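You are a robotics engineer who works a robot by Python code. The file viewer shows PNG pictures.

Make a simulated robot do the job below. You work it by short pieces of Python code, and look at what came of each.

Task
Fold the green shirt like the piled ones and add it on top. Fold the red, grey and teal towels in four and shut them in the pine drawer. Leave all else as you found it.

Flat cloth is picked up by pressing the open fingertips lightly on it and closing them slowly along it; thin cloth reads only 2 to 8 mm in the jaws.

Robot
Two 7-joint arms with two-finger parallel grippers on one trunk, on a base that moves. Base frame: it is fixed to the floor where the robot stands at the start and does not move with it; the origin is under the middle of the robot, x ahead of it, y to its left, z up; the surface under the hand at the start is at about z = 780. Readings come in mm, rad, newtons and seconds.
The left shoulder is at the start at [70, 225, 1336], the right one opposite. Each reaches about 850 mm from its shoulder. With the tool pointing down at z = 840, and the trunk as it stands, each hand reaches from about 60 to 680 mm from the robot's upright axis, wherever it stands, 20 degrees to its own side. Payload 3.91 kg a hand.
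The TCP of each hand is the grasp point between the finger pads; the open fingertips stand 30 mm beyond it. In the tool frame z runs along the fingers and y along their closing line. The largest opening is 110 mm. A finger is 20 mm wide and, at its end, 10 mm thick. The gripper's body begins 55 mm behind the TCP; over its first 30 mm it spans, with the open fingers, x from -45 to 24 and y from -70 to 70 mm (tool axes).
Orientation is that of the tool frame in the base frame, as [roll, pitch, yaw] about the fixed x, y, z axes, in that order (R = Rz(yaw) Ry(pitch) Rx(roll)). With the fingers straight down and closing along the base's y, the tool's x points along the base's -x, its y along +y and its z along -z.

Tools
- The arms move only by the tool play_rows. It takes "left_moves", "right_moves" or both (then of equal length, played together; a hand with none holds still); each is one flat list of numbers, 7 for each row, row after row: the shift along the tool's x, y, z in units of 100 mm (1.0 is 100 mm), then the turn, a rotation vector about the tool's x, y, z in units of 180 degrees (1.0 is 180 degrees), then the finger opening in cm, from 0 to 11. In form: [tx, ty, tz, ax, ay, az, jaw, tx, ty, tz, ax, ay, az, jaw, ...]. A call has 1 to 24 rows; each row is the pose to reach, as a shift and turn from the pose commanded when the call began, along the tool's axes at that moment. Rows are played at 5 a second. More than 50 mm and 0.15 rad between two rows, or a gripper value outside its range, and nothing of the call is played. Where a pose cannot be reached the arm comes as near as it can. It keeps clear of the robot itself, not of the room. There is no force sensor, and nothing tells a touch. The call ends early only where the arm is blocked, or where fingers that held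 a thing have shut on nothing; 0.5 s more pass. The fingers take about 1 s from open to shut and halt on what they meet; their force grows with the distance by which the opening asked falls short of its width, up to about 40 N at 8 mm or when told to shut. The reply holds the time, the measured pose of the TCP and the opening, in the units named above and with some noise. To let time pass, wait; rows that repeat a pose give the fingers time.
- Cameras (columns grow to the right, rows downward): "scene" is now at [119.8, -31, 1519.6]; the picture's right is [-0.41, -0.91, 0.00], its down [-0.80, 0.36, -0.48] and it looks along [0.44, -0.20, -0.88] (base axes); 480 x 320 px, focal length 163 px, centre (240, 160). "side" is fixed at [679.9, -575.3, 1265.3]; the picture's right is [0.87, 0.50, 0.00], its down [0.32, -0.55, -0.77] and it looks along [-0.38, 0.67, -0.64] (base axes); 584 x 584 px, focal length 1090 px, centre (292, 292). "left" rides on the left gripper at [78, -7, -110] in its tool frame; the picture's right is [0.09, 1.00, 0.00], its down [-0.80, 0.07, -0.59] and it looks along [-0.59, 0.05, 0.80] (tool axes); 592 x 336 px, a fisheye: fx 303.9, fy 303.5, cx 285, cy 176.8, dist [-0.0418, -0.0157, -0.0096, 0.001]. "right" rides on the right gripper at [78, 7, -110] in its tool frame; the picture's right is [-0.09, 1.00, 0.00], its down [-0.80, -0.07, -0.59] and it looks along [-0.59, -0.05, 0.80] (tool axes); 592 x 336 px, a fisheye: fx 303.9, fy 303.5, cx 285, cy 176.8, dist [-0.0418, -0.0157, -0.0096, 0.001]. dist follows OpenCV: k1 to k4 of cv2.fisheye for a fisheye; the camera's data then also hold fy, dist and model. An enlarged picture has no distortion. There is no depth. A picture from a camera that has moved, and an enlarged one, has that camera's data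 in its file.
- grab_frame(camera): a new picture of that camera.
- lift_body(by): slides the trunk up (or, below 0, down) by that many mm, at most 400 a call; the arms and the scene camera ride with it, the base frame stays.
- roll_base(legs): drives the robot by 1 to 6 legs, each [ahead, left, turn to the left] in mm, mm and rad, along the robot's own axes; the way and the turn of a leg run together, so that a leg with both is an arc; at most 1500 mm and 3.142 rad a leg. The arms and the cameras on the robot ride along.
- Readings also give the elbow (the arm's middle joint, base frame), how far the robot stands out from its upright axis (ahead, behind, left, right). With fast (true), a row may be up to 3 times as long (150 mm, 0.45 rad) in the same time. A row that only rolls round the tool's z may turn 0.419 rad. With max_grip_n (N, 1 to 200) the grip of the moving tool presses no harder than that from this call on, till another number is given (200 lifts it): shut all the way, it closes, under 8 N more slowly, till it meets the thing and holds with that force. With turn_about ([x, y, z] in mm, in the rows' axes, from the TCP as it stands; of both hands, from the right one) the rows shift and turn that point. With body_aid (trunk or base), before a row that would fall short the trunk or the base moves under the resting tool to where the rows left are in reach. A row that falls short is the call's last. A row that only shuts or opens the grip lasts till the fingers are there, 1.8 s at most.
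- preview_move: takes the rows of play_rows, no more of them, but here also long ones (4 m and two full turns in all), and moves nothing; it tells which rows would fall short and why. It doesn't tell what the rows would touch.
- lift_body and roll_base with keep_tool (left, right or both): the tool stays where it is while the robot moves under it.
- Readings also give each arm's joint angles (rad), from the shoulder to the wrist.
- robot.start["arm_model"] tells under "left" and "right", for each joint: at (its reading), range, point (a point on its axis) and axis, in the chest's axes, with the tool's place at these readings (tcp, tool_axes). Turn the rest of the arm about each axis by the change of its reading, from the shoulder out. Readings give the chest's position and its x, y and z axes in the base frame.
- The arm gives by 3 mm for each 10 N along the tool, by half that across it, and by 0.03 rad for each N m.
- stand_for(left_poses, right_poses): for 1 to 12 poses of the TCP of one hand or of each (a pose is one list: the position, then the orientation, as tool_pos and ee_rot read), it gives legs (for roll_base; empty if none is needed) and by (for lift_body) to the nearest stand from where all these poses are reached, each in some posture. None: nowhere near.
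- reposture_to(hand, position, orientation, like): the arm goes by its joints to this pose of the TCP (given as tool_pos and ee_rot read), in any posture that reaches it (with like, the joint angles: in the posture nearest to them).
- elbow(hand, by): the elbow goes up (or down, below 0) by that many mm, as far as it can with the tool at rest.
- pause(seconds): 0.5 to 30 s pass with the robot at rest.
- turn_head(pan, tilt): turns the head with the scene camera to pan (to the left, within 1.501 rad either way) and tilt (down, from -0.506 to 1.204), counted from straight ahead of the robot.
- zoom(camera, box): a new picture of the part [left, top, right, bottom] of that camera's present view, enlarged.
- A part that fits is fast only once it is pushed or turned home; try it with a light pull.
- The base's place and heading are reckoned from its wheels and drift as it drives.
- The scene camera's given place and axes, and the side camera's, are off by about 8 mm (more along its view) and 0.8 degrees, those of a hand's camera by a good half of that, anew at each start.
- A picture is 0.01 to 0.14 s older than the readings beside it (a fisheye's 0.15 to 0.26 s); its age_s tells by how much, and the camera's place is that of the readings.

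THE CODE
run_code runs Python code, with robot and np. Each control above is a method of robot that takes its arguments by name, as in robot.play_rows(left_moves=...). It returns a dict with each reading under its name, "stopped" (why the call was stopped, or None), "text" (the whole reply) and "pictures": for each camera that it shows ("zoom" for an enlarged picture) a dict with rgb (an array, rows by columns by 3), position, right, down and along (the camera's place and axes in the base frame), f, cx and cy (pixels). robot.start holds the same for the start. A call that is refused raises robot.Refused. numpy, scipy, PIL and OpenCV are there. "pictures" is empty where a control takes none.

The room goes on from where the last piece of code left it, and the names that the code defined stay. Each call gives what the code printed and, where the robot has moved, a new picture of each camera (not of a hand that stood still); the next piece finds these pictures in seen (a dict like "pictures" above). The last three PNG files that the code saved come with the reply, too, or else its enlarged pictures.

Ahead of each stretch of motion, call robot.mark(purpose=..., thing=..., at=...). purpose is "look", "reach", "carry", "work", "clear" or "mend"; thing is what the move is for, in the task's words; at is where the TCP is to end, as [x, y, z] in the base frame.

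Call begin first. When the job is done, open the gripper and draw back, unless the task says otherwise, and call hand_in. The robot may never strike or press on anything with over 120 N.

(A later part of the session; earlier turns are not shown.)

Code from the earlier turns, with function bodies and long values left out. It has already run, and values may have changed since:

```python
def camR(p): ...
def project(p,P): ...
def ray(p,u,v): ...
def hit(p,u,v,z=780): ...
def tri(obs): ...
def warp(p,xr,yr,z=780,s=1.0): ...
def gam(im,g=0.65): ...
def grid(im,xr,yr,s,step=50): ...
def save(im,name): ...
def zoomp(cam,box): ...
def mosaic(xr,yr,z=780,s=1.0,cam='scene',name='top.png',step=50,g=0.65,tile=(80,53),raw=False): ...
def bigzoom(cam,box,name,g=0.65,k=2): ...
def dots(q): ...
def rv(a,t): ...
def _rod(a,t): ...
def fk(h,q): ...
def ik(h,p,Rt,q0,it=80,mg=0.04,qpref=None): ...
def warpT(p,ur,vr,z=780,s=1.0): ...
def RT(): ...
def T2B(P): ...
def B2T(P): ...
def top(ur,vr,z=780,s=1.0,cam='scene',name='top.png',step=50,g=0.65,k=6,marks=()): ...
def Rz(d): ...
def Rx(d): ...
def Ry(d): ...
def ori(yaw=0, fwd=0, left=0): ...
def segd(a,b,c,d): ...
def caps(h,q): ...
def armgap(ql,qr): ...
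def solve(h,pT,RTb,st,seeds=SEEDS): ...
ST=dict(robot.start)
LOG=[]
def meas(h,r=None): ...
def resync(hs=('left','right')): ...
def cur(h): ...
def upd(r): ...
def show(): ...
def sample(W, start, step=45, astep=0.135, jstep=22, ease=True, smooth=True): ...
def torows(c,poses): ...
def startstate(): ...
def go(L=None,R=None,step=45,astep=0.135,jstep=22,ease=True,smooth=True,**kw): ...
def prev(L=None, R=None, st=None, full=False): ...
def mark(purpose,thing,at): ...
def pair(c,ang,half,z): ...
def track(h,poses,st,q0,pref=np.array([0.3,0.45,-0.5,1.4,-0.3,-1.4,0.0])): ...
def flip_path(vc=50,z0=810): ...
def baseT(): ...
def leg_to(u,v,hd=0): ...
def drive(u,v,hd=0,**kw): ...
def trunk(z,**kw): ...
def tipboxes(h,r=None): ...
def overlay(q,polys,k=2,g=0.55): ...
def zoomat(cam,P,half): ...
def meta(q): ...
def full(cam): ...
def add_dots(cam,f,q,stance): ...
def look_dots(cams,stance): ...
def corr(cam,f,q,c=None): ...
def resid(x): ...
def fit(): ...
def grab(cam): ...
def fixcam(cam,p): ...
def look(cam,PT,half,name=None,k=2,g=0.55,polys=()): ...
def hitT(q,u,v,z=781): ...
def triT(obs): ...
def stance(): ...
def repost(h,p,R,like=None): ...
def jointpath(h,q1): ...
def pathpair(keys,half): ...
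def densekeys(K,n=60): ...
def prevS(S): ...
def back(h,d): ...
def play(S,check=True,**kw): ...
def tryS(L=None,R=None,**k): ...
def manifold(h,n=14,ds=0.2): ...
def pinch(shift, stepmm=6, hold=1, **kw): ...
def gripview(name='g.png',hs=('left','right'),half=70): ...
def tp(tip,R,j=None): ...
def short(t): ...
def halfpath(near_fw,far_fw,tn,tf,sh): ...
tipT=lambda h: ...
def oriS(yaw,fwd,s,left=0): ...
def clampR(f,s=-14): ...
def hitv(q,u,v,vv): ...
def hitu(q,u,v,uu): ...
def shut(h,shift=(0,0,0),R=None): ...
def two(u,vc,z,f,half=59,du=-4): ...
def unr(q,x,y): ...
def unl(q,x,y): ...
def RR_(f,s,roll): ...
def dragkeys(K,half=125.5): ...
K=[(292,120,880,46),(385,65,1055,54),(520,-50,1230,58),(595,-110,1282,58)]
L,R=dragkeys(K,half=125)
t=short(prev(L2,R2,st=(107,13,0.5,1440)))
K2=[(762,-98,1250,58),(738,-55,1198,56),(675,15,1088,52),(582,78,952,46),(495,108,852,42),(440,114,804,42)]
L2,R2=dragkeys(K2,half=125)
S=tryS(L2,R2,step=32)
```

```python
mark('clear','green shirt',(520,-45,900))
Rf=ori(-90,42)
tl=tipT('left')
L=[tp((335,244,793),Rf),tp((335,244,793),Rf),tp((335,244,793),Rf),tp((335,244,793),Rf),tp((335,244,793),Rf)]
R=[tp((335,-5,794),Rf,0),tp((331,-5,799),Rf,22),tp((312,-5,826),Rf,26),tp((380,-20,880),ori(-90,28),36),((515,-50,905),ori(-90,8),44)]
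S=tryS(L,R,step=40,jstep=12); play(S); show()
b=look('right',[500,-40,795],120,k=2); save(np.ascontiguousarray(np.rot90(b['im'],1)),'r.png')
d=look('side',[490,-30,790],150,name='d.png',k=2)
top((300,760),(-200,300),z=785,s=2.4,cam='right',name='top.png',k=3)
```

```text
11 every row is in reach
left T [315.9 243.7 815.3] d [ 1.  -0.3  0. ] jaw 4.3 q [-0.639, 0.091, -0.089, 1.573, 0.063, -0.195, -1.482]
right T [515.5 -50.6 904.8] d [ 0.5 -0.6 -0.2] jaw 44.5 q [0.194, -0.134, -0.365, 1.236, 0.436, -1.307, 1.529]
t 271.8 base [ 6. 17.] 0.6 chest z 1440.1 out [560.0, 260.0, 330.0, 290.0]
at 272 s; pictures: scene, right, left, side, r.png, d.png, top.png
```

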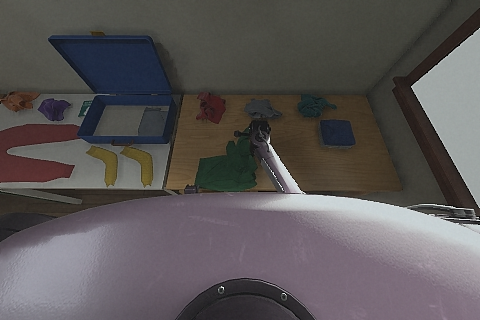

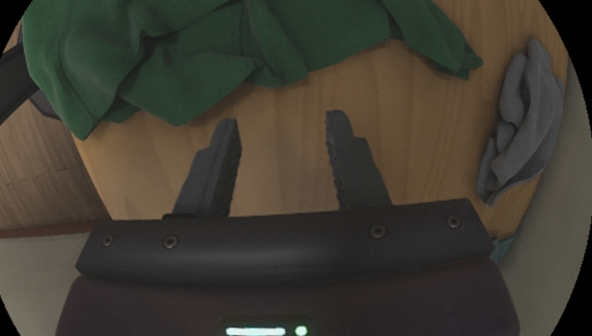

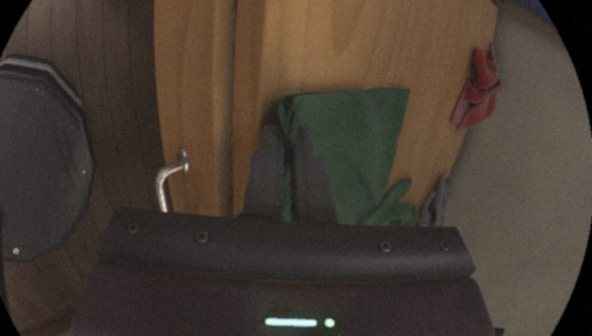

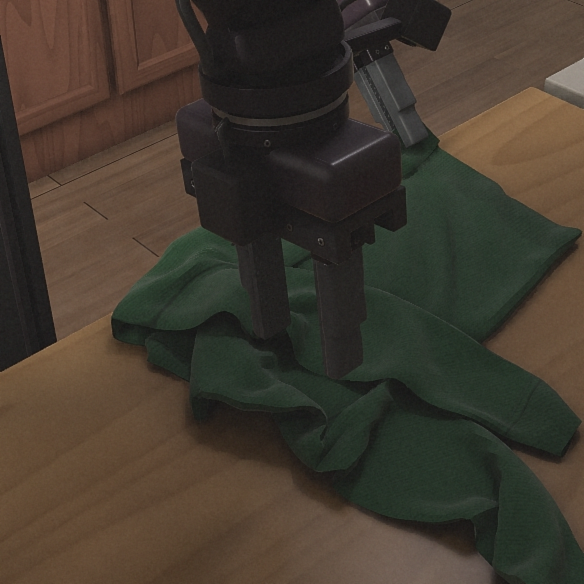

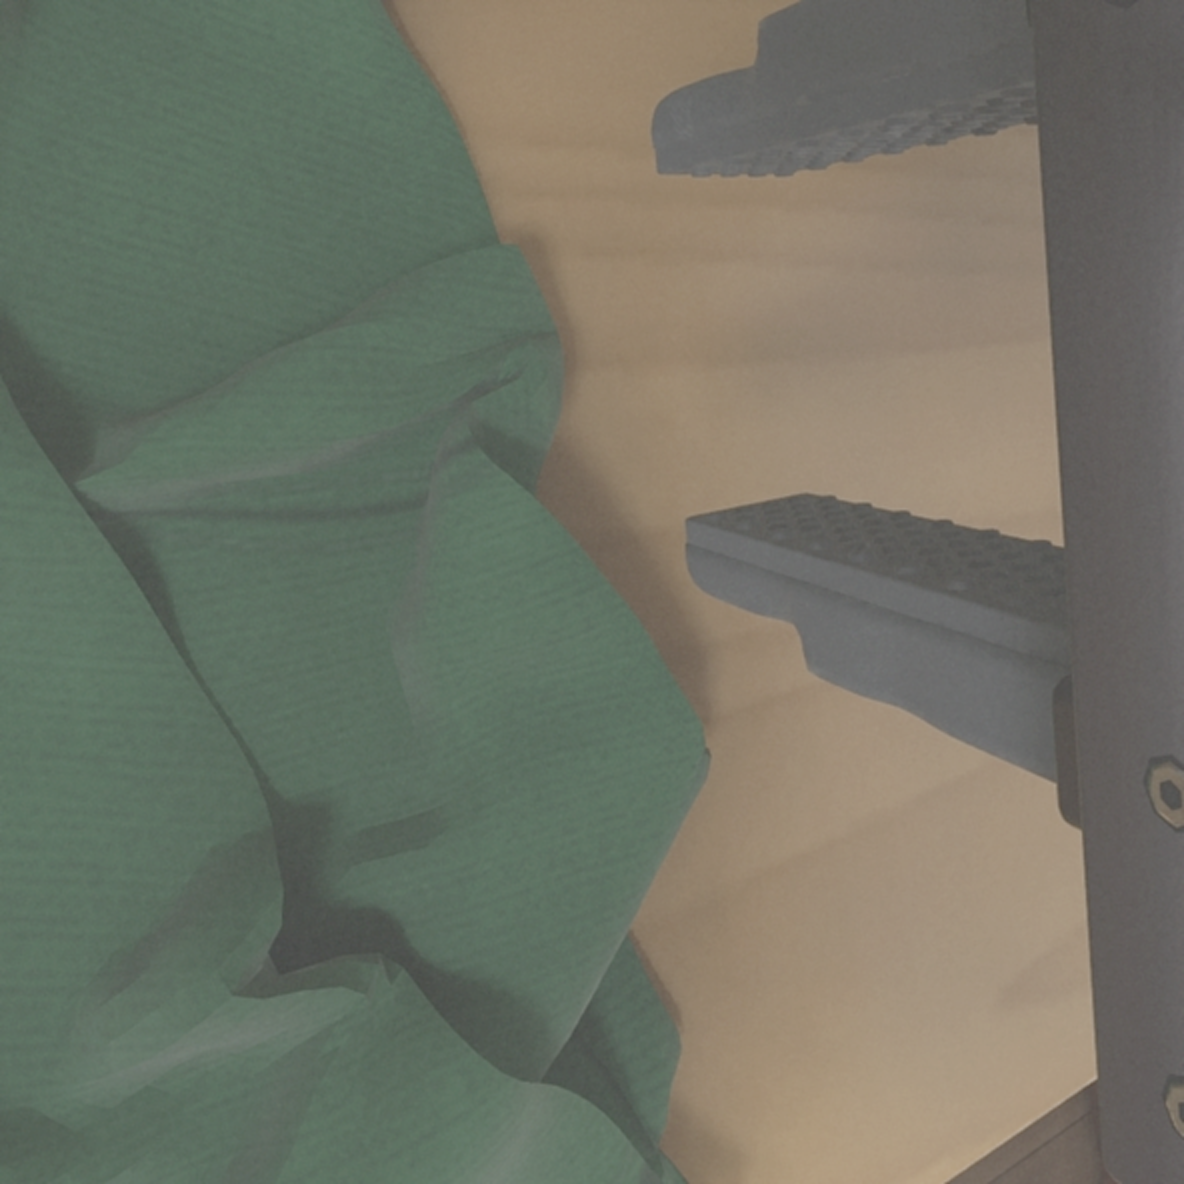

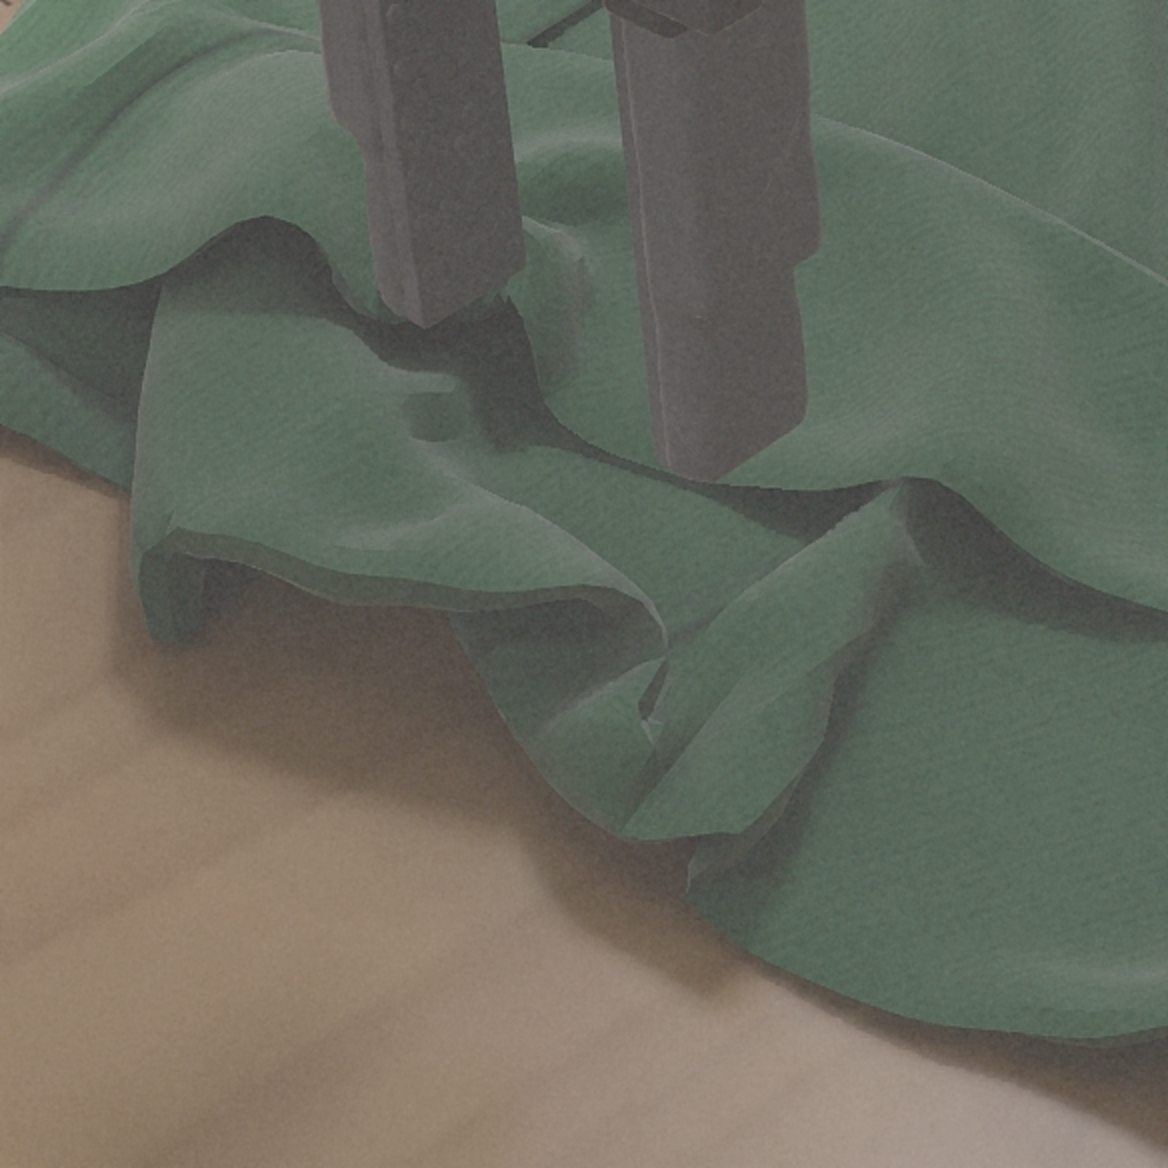

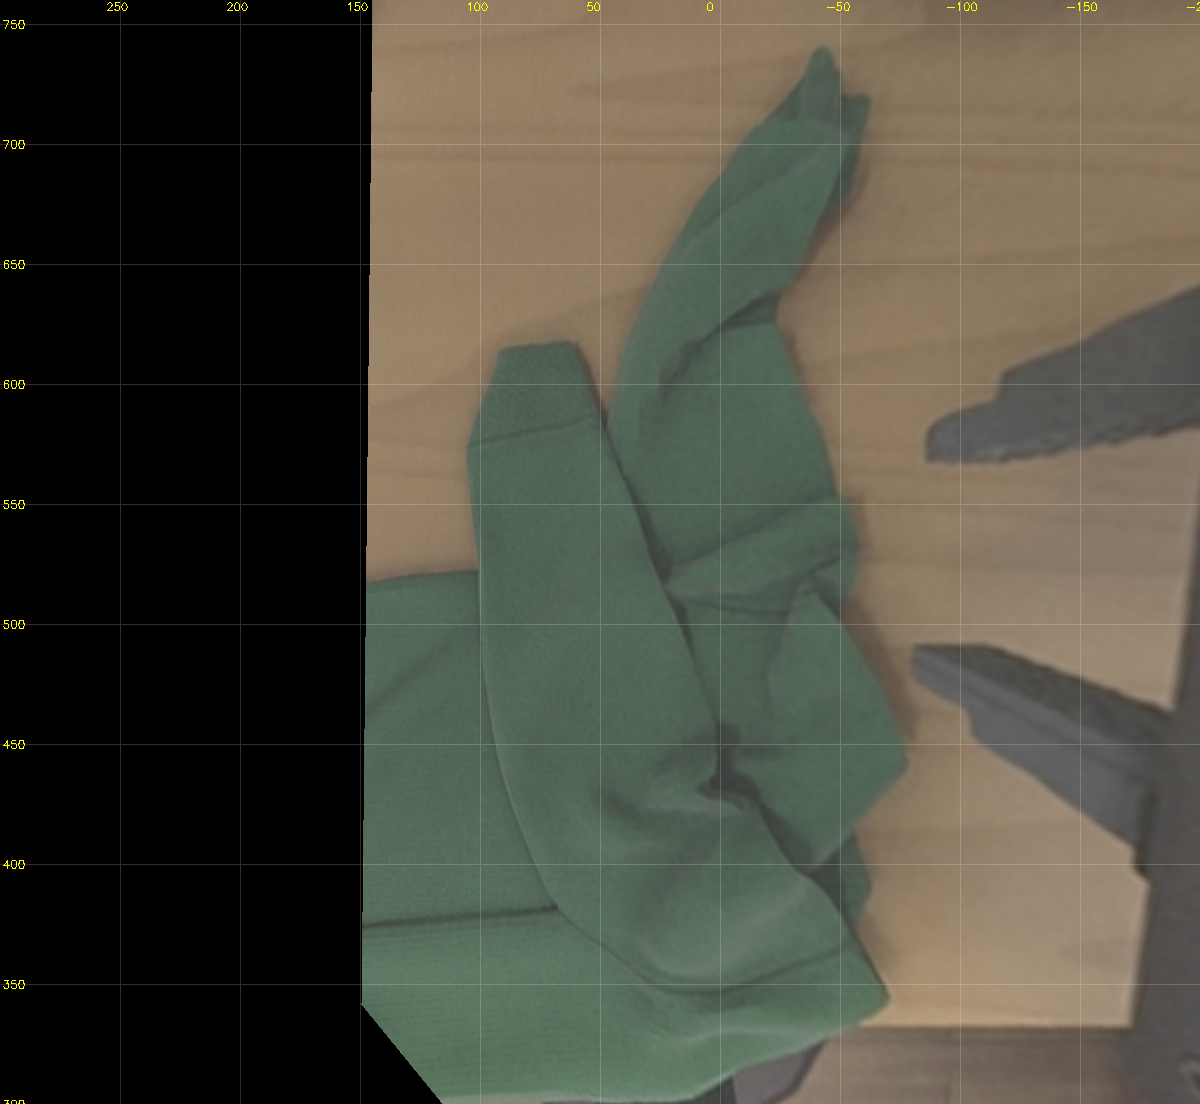

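```python
print('ridge near-out',triT([unl(b,560,335),(d,625,835)]))
print('ridge far-out',triT([unl(b,518,245),(d,742,835)]))
print('ridge inner',triT([unl(b,80,487),(d,897,487)]))
print('curl',triT([unl(b,478,440),(d,655,615)]))
print('collar?',triT([unl(b,708,752),(d,175,535)]))
print('collar near',hitT(*unl(b,682,1040),783))
```

```text
ridge near-out (array([531.3, -58.5, 787.8]), array([2.1, 2.1]))
ridge far-out (array([548. , -50.4, 795.6]), array([2.8, 2.8]))
ridge inner (array([512.9,  21. , 792.8]), array([3.3, 3.3]))
curl (array([512.6, -35.2, 803.4]), array([1.5, 1.5]))
collar? (array([444.9, -73.2, 796.5]), array([1.2, 1.2]))
collar near [388.81 -64.26 783.  ]
at 272 s; pictures: none, as the robot has not moved
```

```python
mark('reach','green shirt',(541,-40,812))
Rv=ori(-90,0)
S=tryS(R=[((537,-42,850),Rv,40),((541,-40,811.5),Rv,40)],step=30); play(S)
pinch({'right':(0,0,0)},stepmm=8); show()
if ST['right_gripper_width']>1.5:
    mark('mend','green shirt',(588,-72,820))
    go(R=[((555,-50,822),Rv),((588,-72,820),Rv)],step=18); show()
d=look('side',[470,-20,790],200,name='d.png',k=2)
top((290,700),(-160,150),z=785,s=2.8,cam='right',name='top.png',k=3)
```

```text
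5 every row is in reach
left T [315.7 243.9 815.4] d [ 0.8 -0.1  0.1] jaw 4.3 q [-0.639, 0.091, -0.089, 1.573, 0.063, -0.197, -1.482]
right T [543.4 -38.4 813.2] d [2.4 1.6 1.7] jaw 8.2 q [0.663, -0.215, -0.25, 0.284, 0.005, -0.981, 1.901]
t 281.7 base [ 6. 17.] 0.6 chest z 1440.3 out [590.0, 260.0, 330.0, 290.0]
right hand would fall short: row 3, 4, 5 (row 3: joint 4 at its end (1 is at the shoulder); short by 12.0 mm and 0.0 rad; the last pose is in reach with the trunk moved by -150.0 mm; with body_aid the robot looks for a place from which the rows are in reach)
Traceback (most recent call last):
  File "code120", line 7, in <module>
    go(R=[((555,-50,822),Rv),((588,-72,820),Rv)],step=18); show()
    ~~^^^^^^^^^^^^^^^^^^^^^^^^^^^^^^^^^^^^^^^^^^^^^^^^^^^
  File "code8", line 65, in go
    return play(sample(W,startstate(),step,astep,jstep,ease,smooth),**kw)
  File "code36", line 6, in play
    if 'every row is in reach' not in t: print(t); raise RuntimeError('preview failed, nothing moved')
                                                   ^^^^^^^^^^^^^^^^^^^^^^^^^^^^^^^^^^^^^^^^^^^^^^^^^^^
RuntimeError: preview failed, nothing moved
at 282 s; pictures: scene, right, side
```

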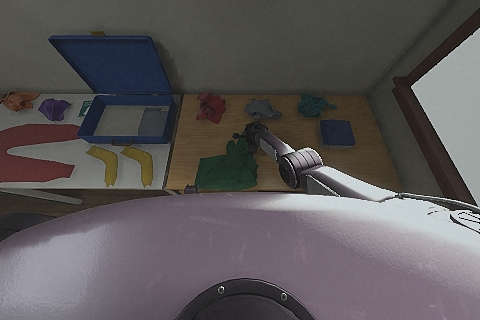

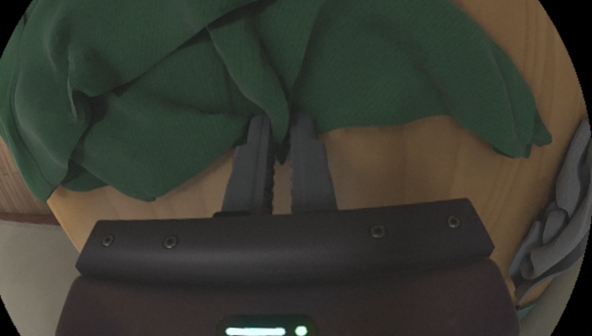

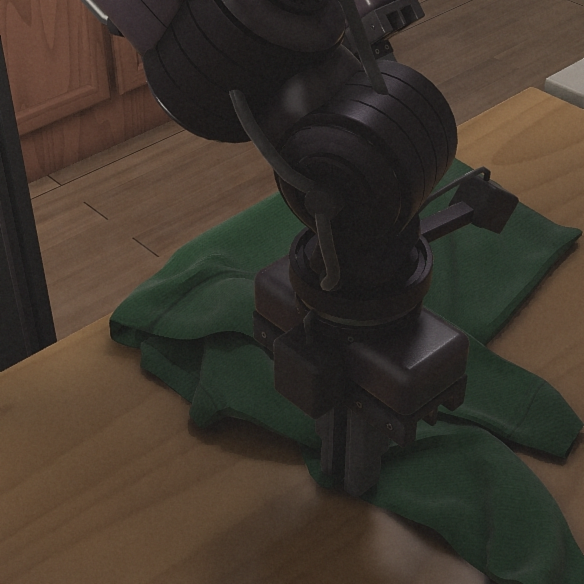

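```python
mark('mend','green shirt',(588,-72,820))
go(R=[((545,-43,822),Rv)],step=18,ease=False)
trunk(1330,keep_tool='both'); print(LOG[-1][-60:]); show()
go(R=[((588,-72,821),Rv)],step=16); show()
d=look('side',[440,-20,790],200,name='d.png',k=2)
top((290,700),(-160,150),z=785,s=2.8,cam='right',name='top.png',k=3)
top((280,760),(-200,330),z=783,s=2.2,name='top2.png')
```

```text
, -0.0006], [0.0022, 0.0, 1.0]]
head pan, tilt: [0.0, 1.152]
left T [316.  243.9 815.7] d [0. 0. 0.] jaw 4.3 q [-0.841, 0.115, -0.066, 2.016, 0.065, -0.436, -1.491]
right T [545.2 -42.9 821.6] d [0. 0. 0.] jaw 7.8 q [0.382, -0.129, -0.302, 1.087, 0.012, -1.492, 1.895]
t 284.9 base [ 6. 17.] 0.6 chest z 1329.9 out [600.0, 260.0, 330.0, 290.0]
left T [317.4 242.6 815.4] d [ 1.5 -1.3 -0.3] jaw 4.3 q [-0.838, 0.115, -0.068, 2.012, 0.061, -0.433, -1.489]
right T [587.7 -71.6 820.5] d [-0.3  0.4 -0.5] jaw 8.2 q [0.525, -0.127, -0.211, 0.89, -0.012, -1.428, 1.836]
t 286.4 base [ 6. 17.] 0.6 chest z 1329.9 out [640.0, 260.0, 330.0, 290.0]
at 286 s; pictures: scene, right, side, d.png, top.png, top2.png
```

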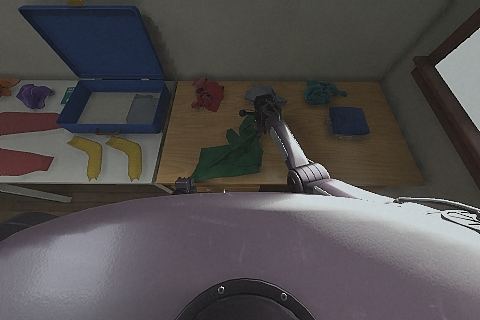

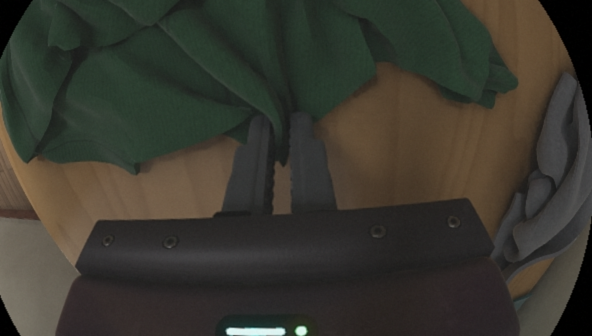

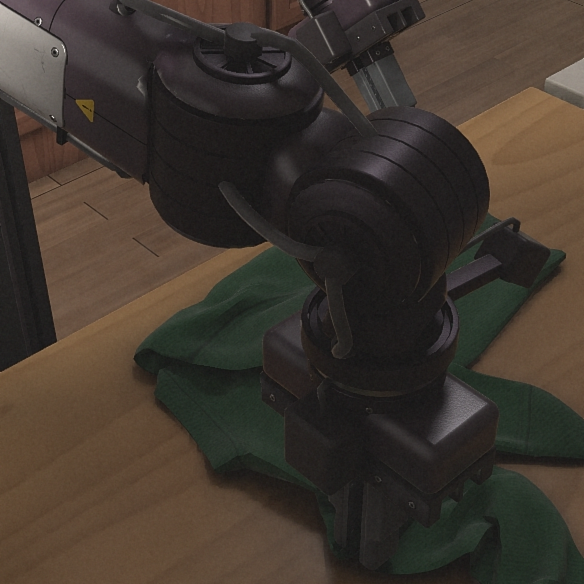

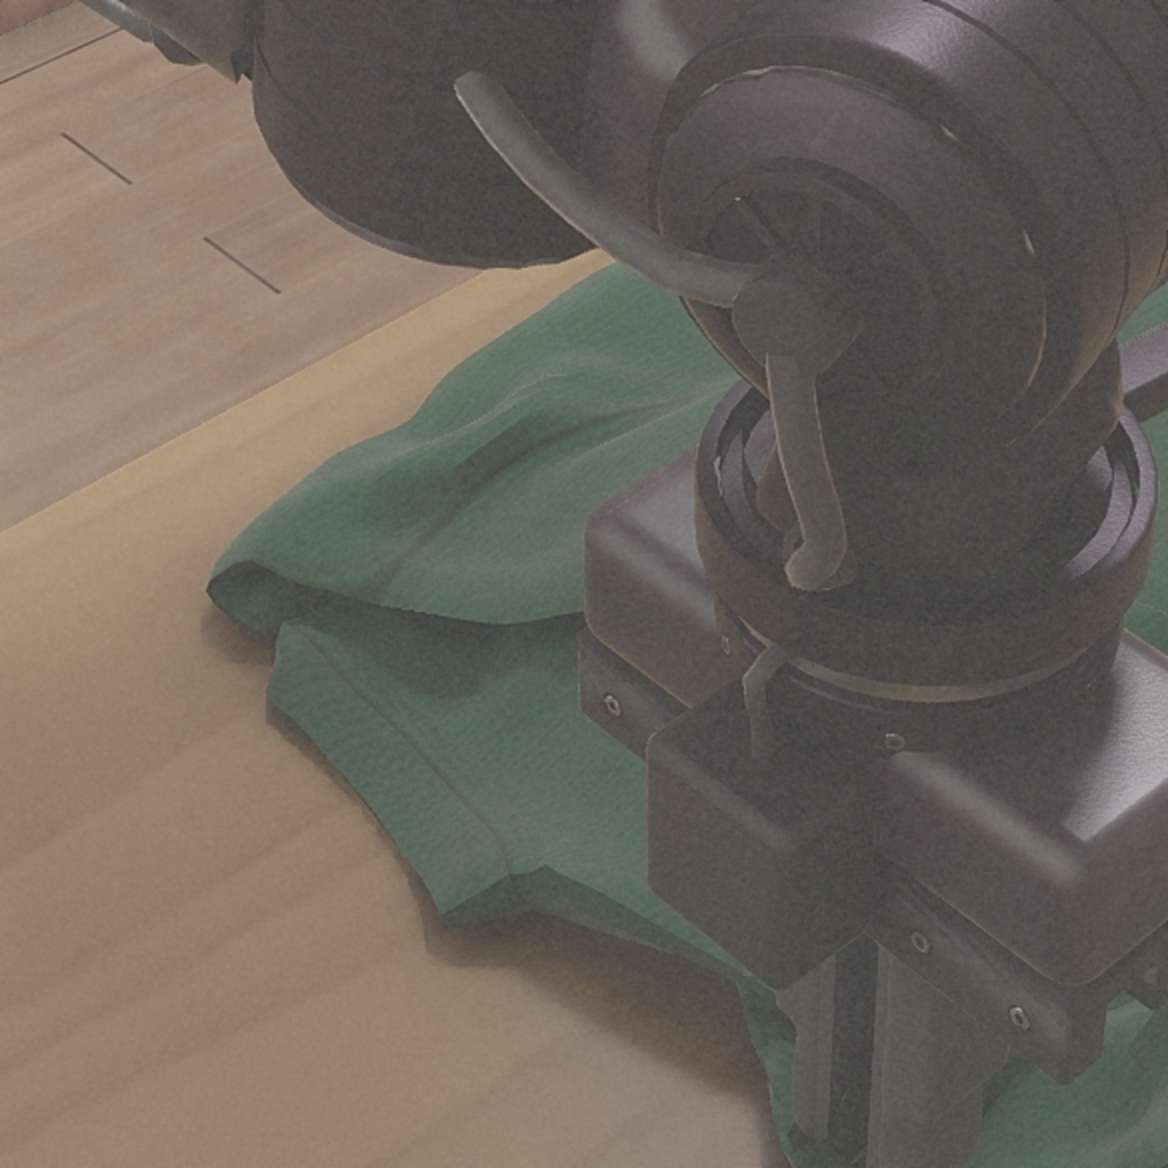

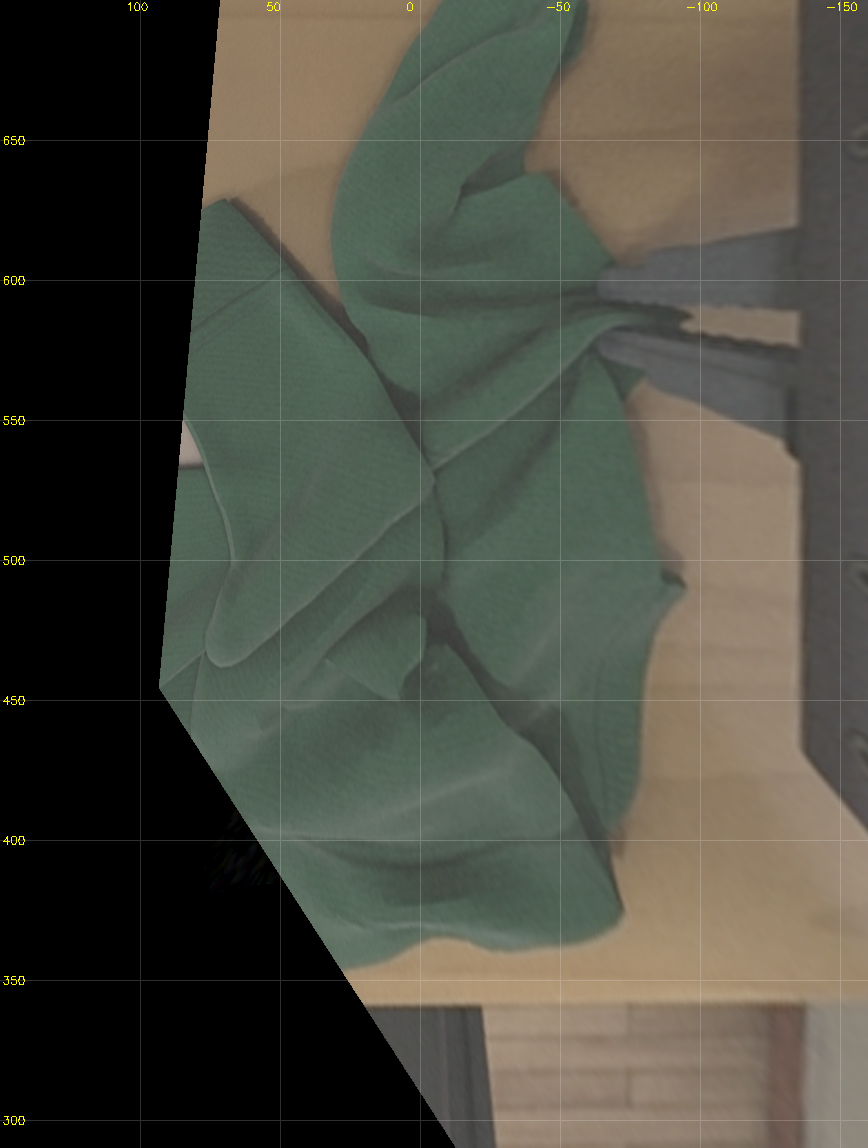

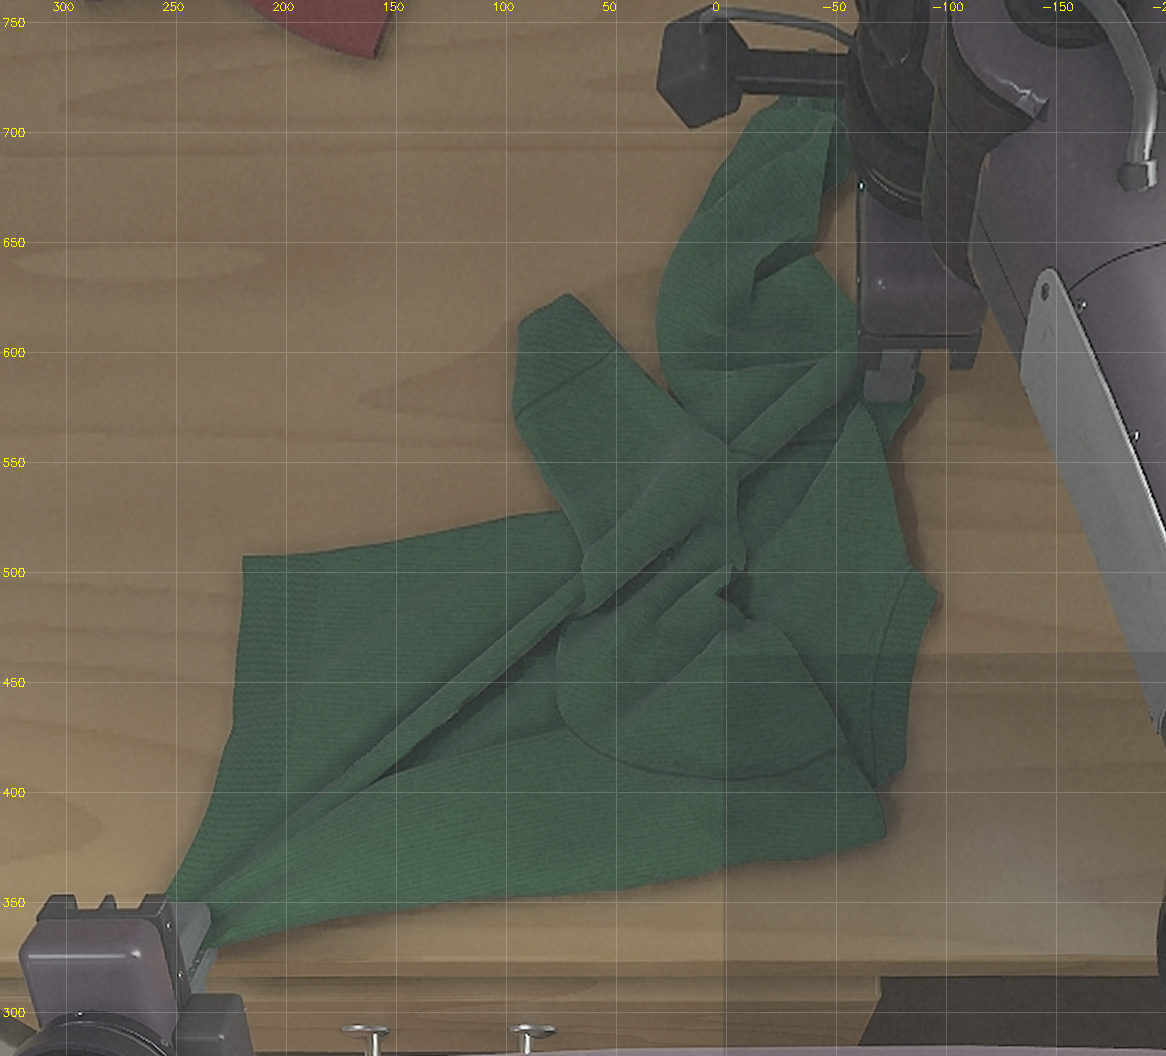

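```python
mark('reach','green shirt',(596,76,870))
Rf=ori(-90,42); Rr=ori(-90,0,28)
rt=(574,-66,793)
L=[tp((336,244,793),Rf,0),tp((333,244,798),Rf,22),tp((314,244,826),Rf,26),((400,215,900),ori(-50,22),34),((520,140,905),ori(0,8),36),((588,82,872),ori(33,0),36)]
R=[tp((578,-66,791),ori(-90,0,6)),tp(rt,ori(-90,0,14)),tp(rt,Rr)]+[tp(rt,Rr)]*3
S=tryS(L,R,step=42,jstep=12); play(S); show()
top((330,700),(-100,300),z=785,s=2.8,cam='left',name='top.png',k=3)
top((280,760),(-200,330),z=783,s=2.2,name='top2.png')
```

```text
23 every row is in reach
left T [588.1  82.1 870.1] d [ 0.1  0.1 -1.9] jaw 34.3 q [0.532, -0.187, -0.304, 0.997, 0.279, -1.553, 0.639]
right T [575.1 -80.7 819.6] d [ 1.1 -0.6  0.1] jaw 5.5 q [0.499, -0.18, 0.41, 0.887, -0.721, -1.372, 2.014]
t 293.9 base [ 6. 17.] 0.6 chest z 1330.6 out [630.0, 260.0, 290.0, 290.0]
at 294 s; pictures: scene, right, left, side, top.png, top2.png
```

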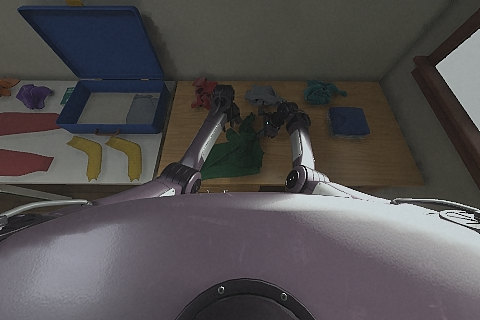

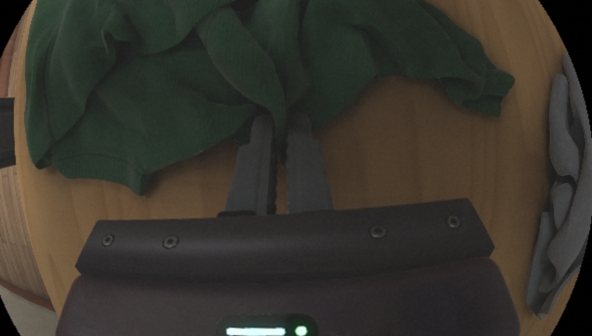

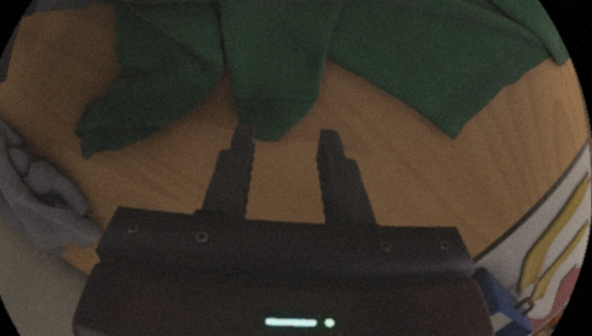

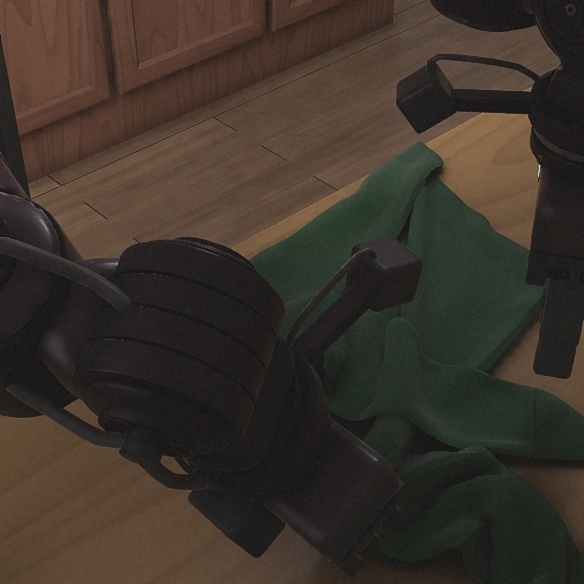

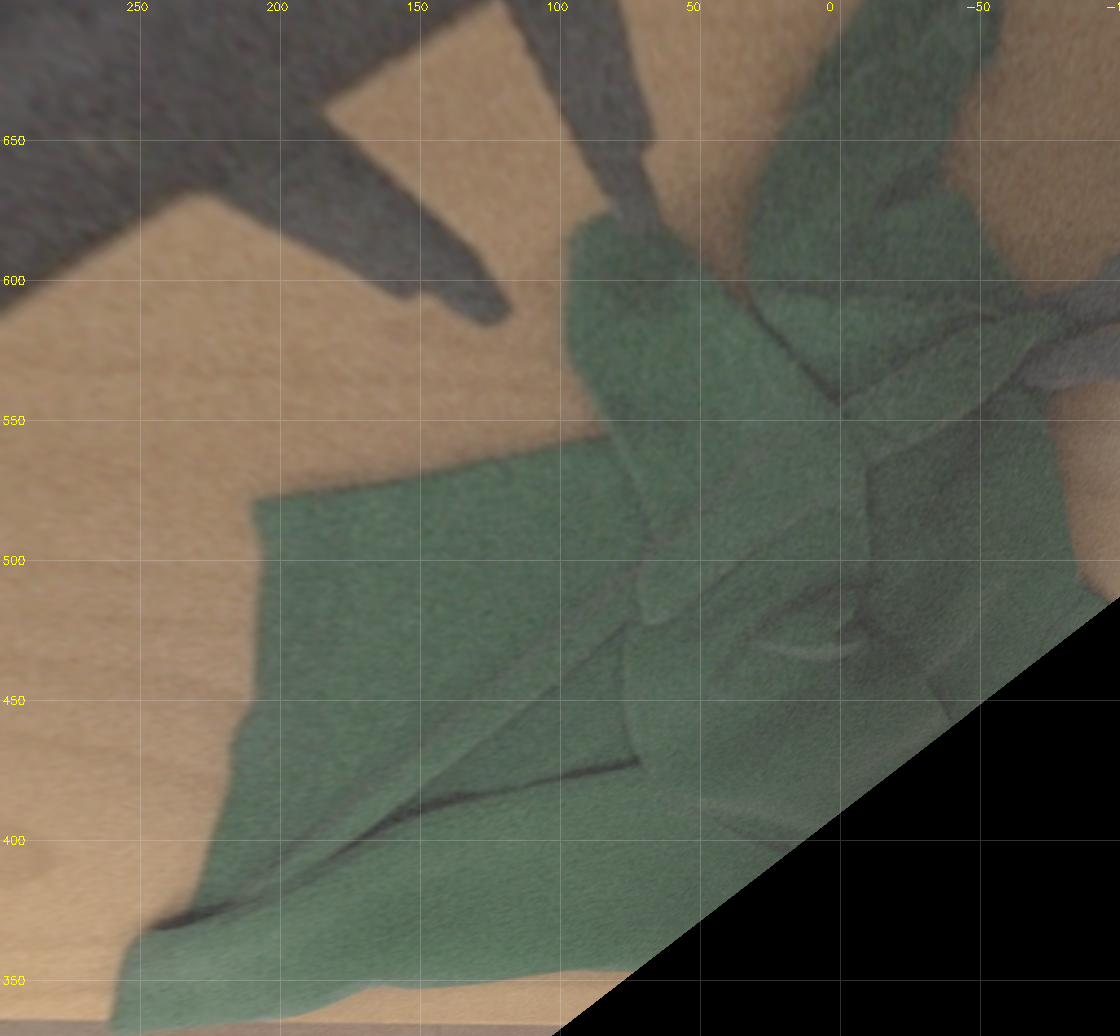

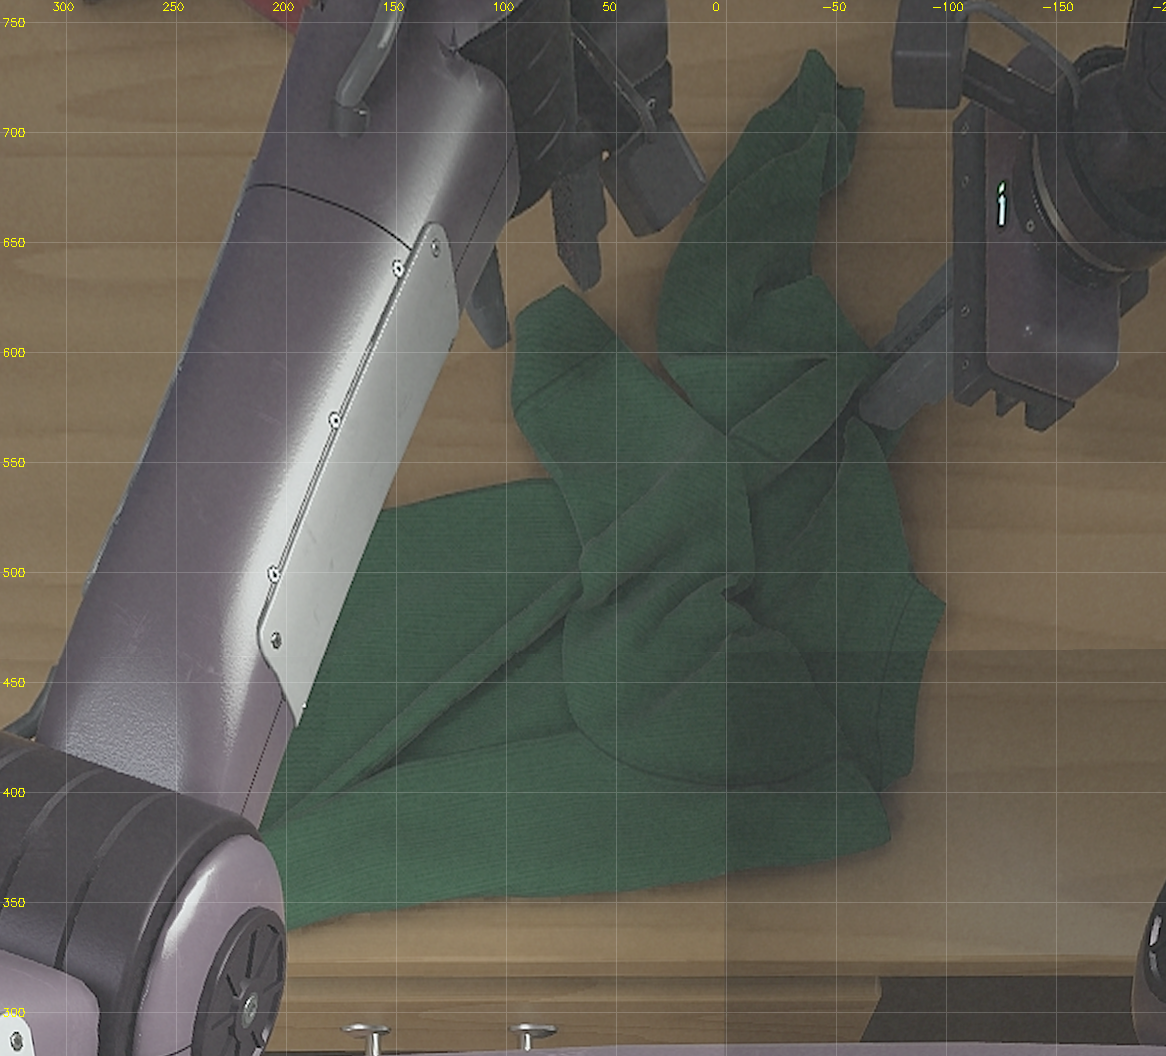

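```python
mark('reach','green shirt',(594,69,810))
Rc=ori(32,0)
S=tryS(L=[((593,71,835),Rc,36),((594,69,810.3),Rc,36)],step=25); play(S)
pinch({'left':(0,0,0)},stepmm=7); show()
if ST['left_gripper_width']>1.5:
    mark('work','green shirt',(470,110,960))
    S=tryS(L=[((575,72,860),ori(35,3)),((520,88,930),ori(45,5)),((470,112,955),ori(60,5))],step=32); play(S); show()
d=look('side',[440,60,820],270,name='d.png',k=2)
c=look('scene',[460,70,800],70,name='s.png',k=3)
```

```text
4 every row is in reach
left T [595.2  68.6 812.8] d [ 1.2 -0.4  2.5] jaw 3.5 q [0.628, -0.218, -0.26, 0.682, 0.096, -1.335, 0.794]
right T [574.6 -80.5 819.9] d [ 0.6 -0.5  0.4] jaw 5.5 q [0.501, -0.178, 0.41, 0.881, -0.719, -1.37, 2.012]
t 298.2 base [ 6. 17.] 0.6 chest z 1330.5 out [640.0, 260.0, 290.0, 290.0]
8 every row is in reach
left T [469.1 112.2 953.9] d [-0.9  0.2 -1.1] jaw 3.1 q [0.18, 0.094, -0.527, 1.812, 0.435, -1.869, 1.134]
right T [575.1 -80.3 819.6] d [ 1.1 -0.2  0.1] jaw 5.5 q [0.501, -0.178, 0.41, 0.881, -0.719, -1.37, 2.012]
t 300.3 base [ 6. 17.] 0.6 chest z 1330.4 out [620.0, 260.0, 310.0, 290.0]
at 300 s; pictures: scene, left, side, d.png, s.png
```

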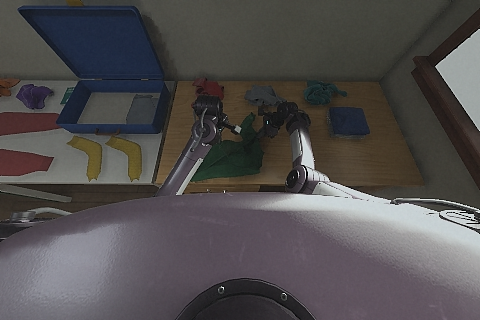

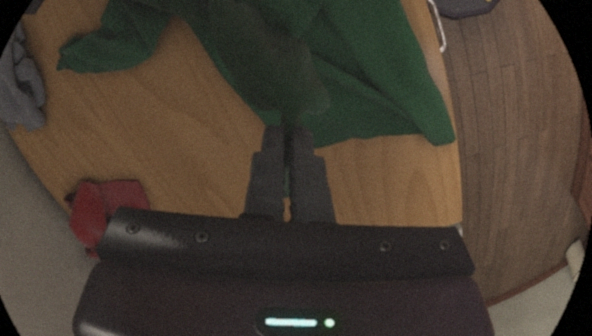

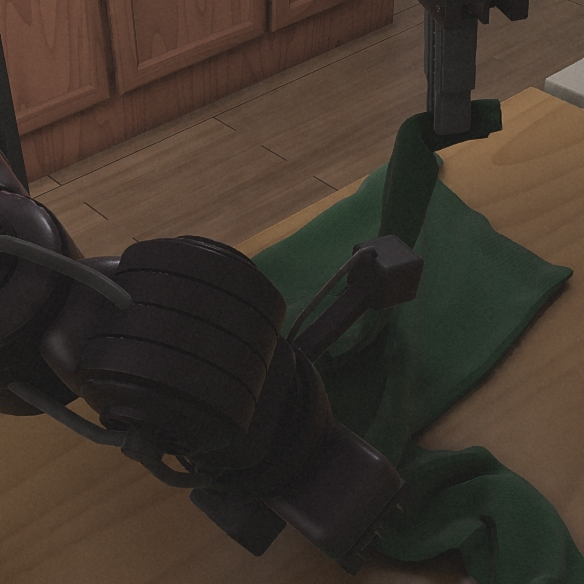

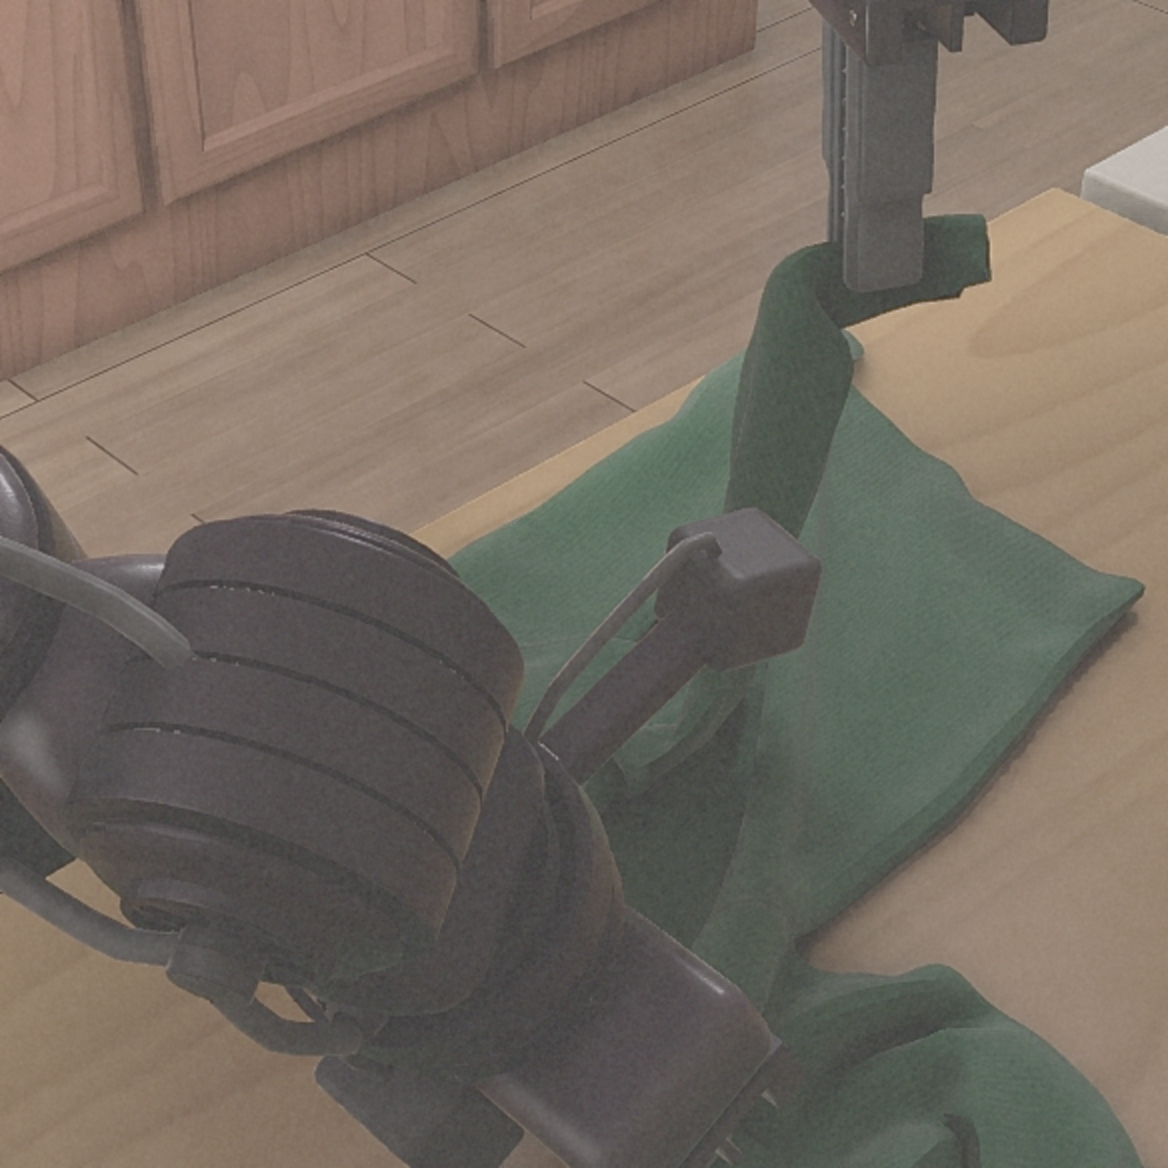

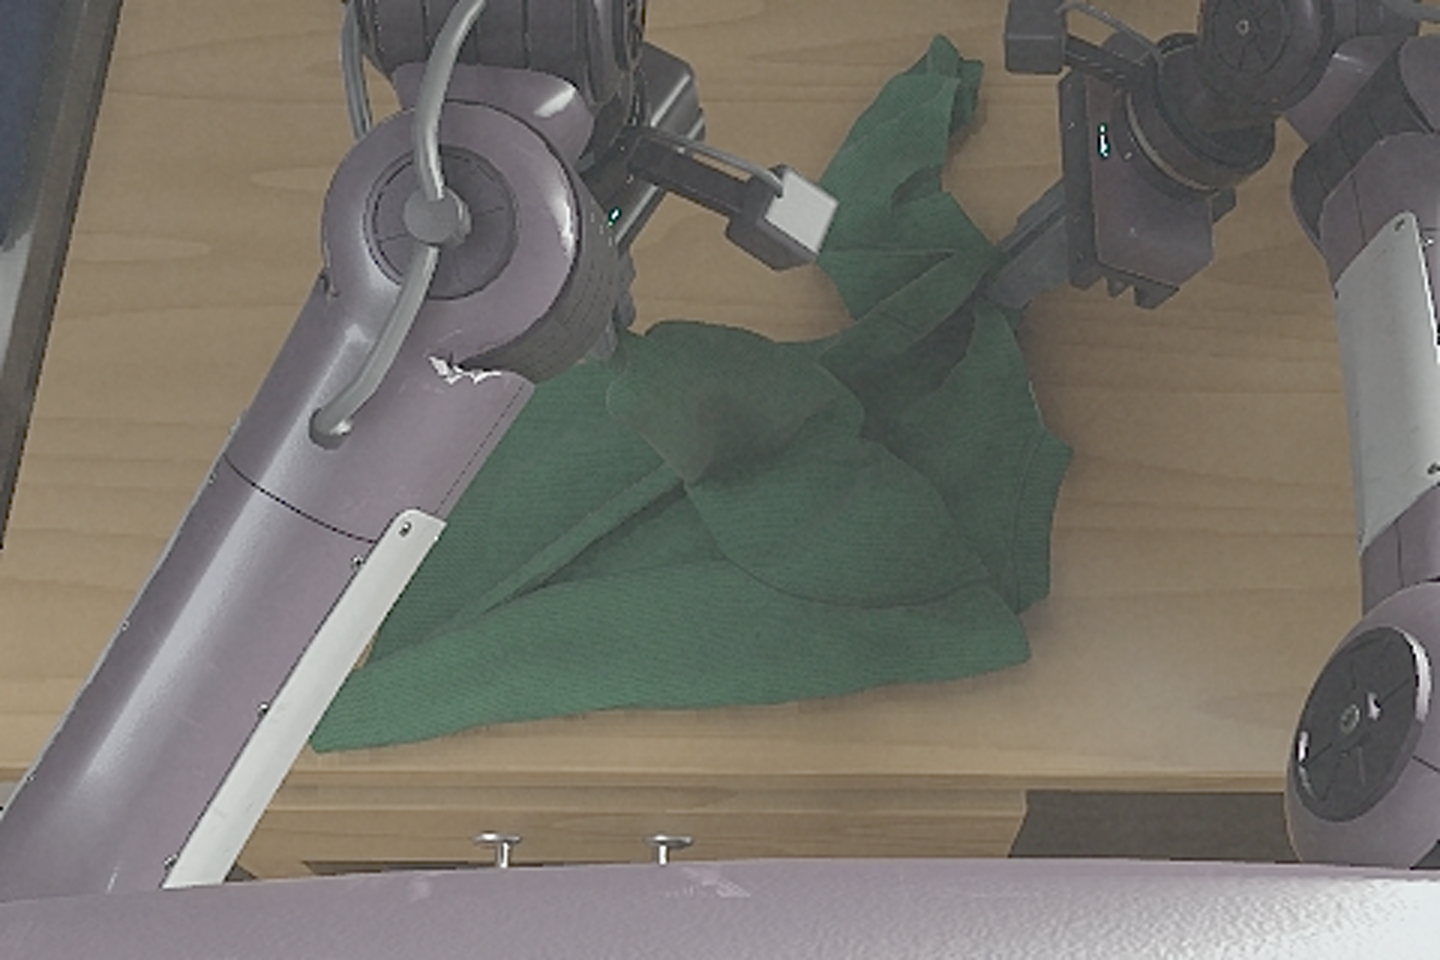

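```python
mark('work','green shirt',(410,183,822))
S=tryS(L=[((438,150,905),ori(78,4)),((416,176,850),ori(90,0)),((411,183,823),ori(92,0))],step=30); play(S)
mark('reach','green shirt',(500,190,870))
S=tryS(L=[((411,183,823),ori(92,0),18),((412,184,850),ori(92,0),26),((455,195,880),ori(88,0),32),((500,200,872),ori(85,0),36)],step=30,jstep=10); play(S); show()
top((320,700),(-120,300),z=785,s=2.8,cam='left',name='top.png',k=3)
top((280,760),(-200,330),z=783,s=2.2,name='top2.png')
d=look('side',[440,120,790],220,name='d.png',k=2)
```

```text
7 every row is in reach
8 every row is in reach
left T [499.4 200.6 871. ] d [-0.6  0.6 -1. ] jaw 35.1 q [0.183, 0.03, -0.262, 1.518, 0.548, -1.707, 1.182]
right T [574.8 -80.2 819.8] d [ 0.8 -0.1  0.3] jaw 5.5 q [0.499, -0.18, 0.41, 0.885, -0.721, -1.372, 2.014]
t 304.5 base [ 6. 17.] 0.6 chest z 1330.5 out [620.0, 260.0, 290.0, 290.0]
at 305 s; pictures: scene, left, side, top.png, top2.png, d.png
```

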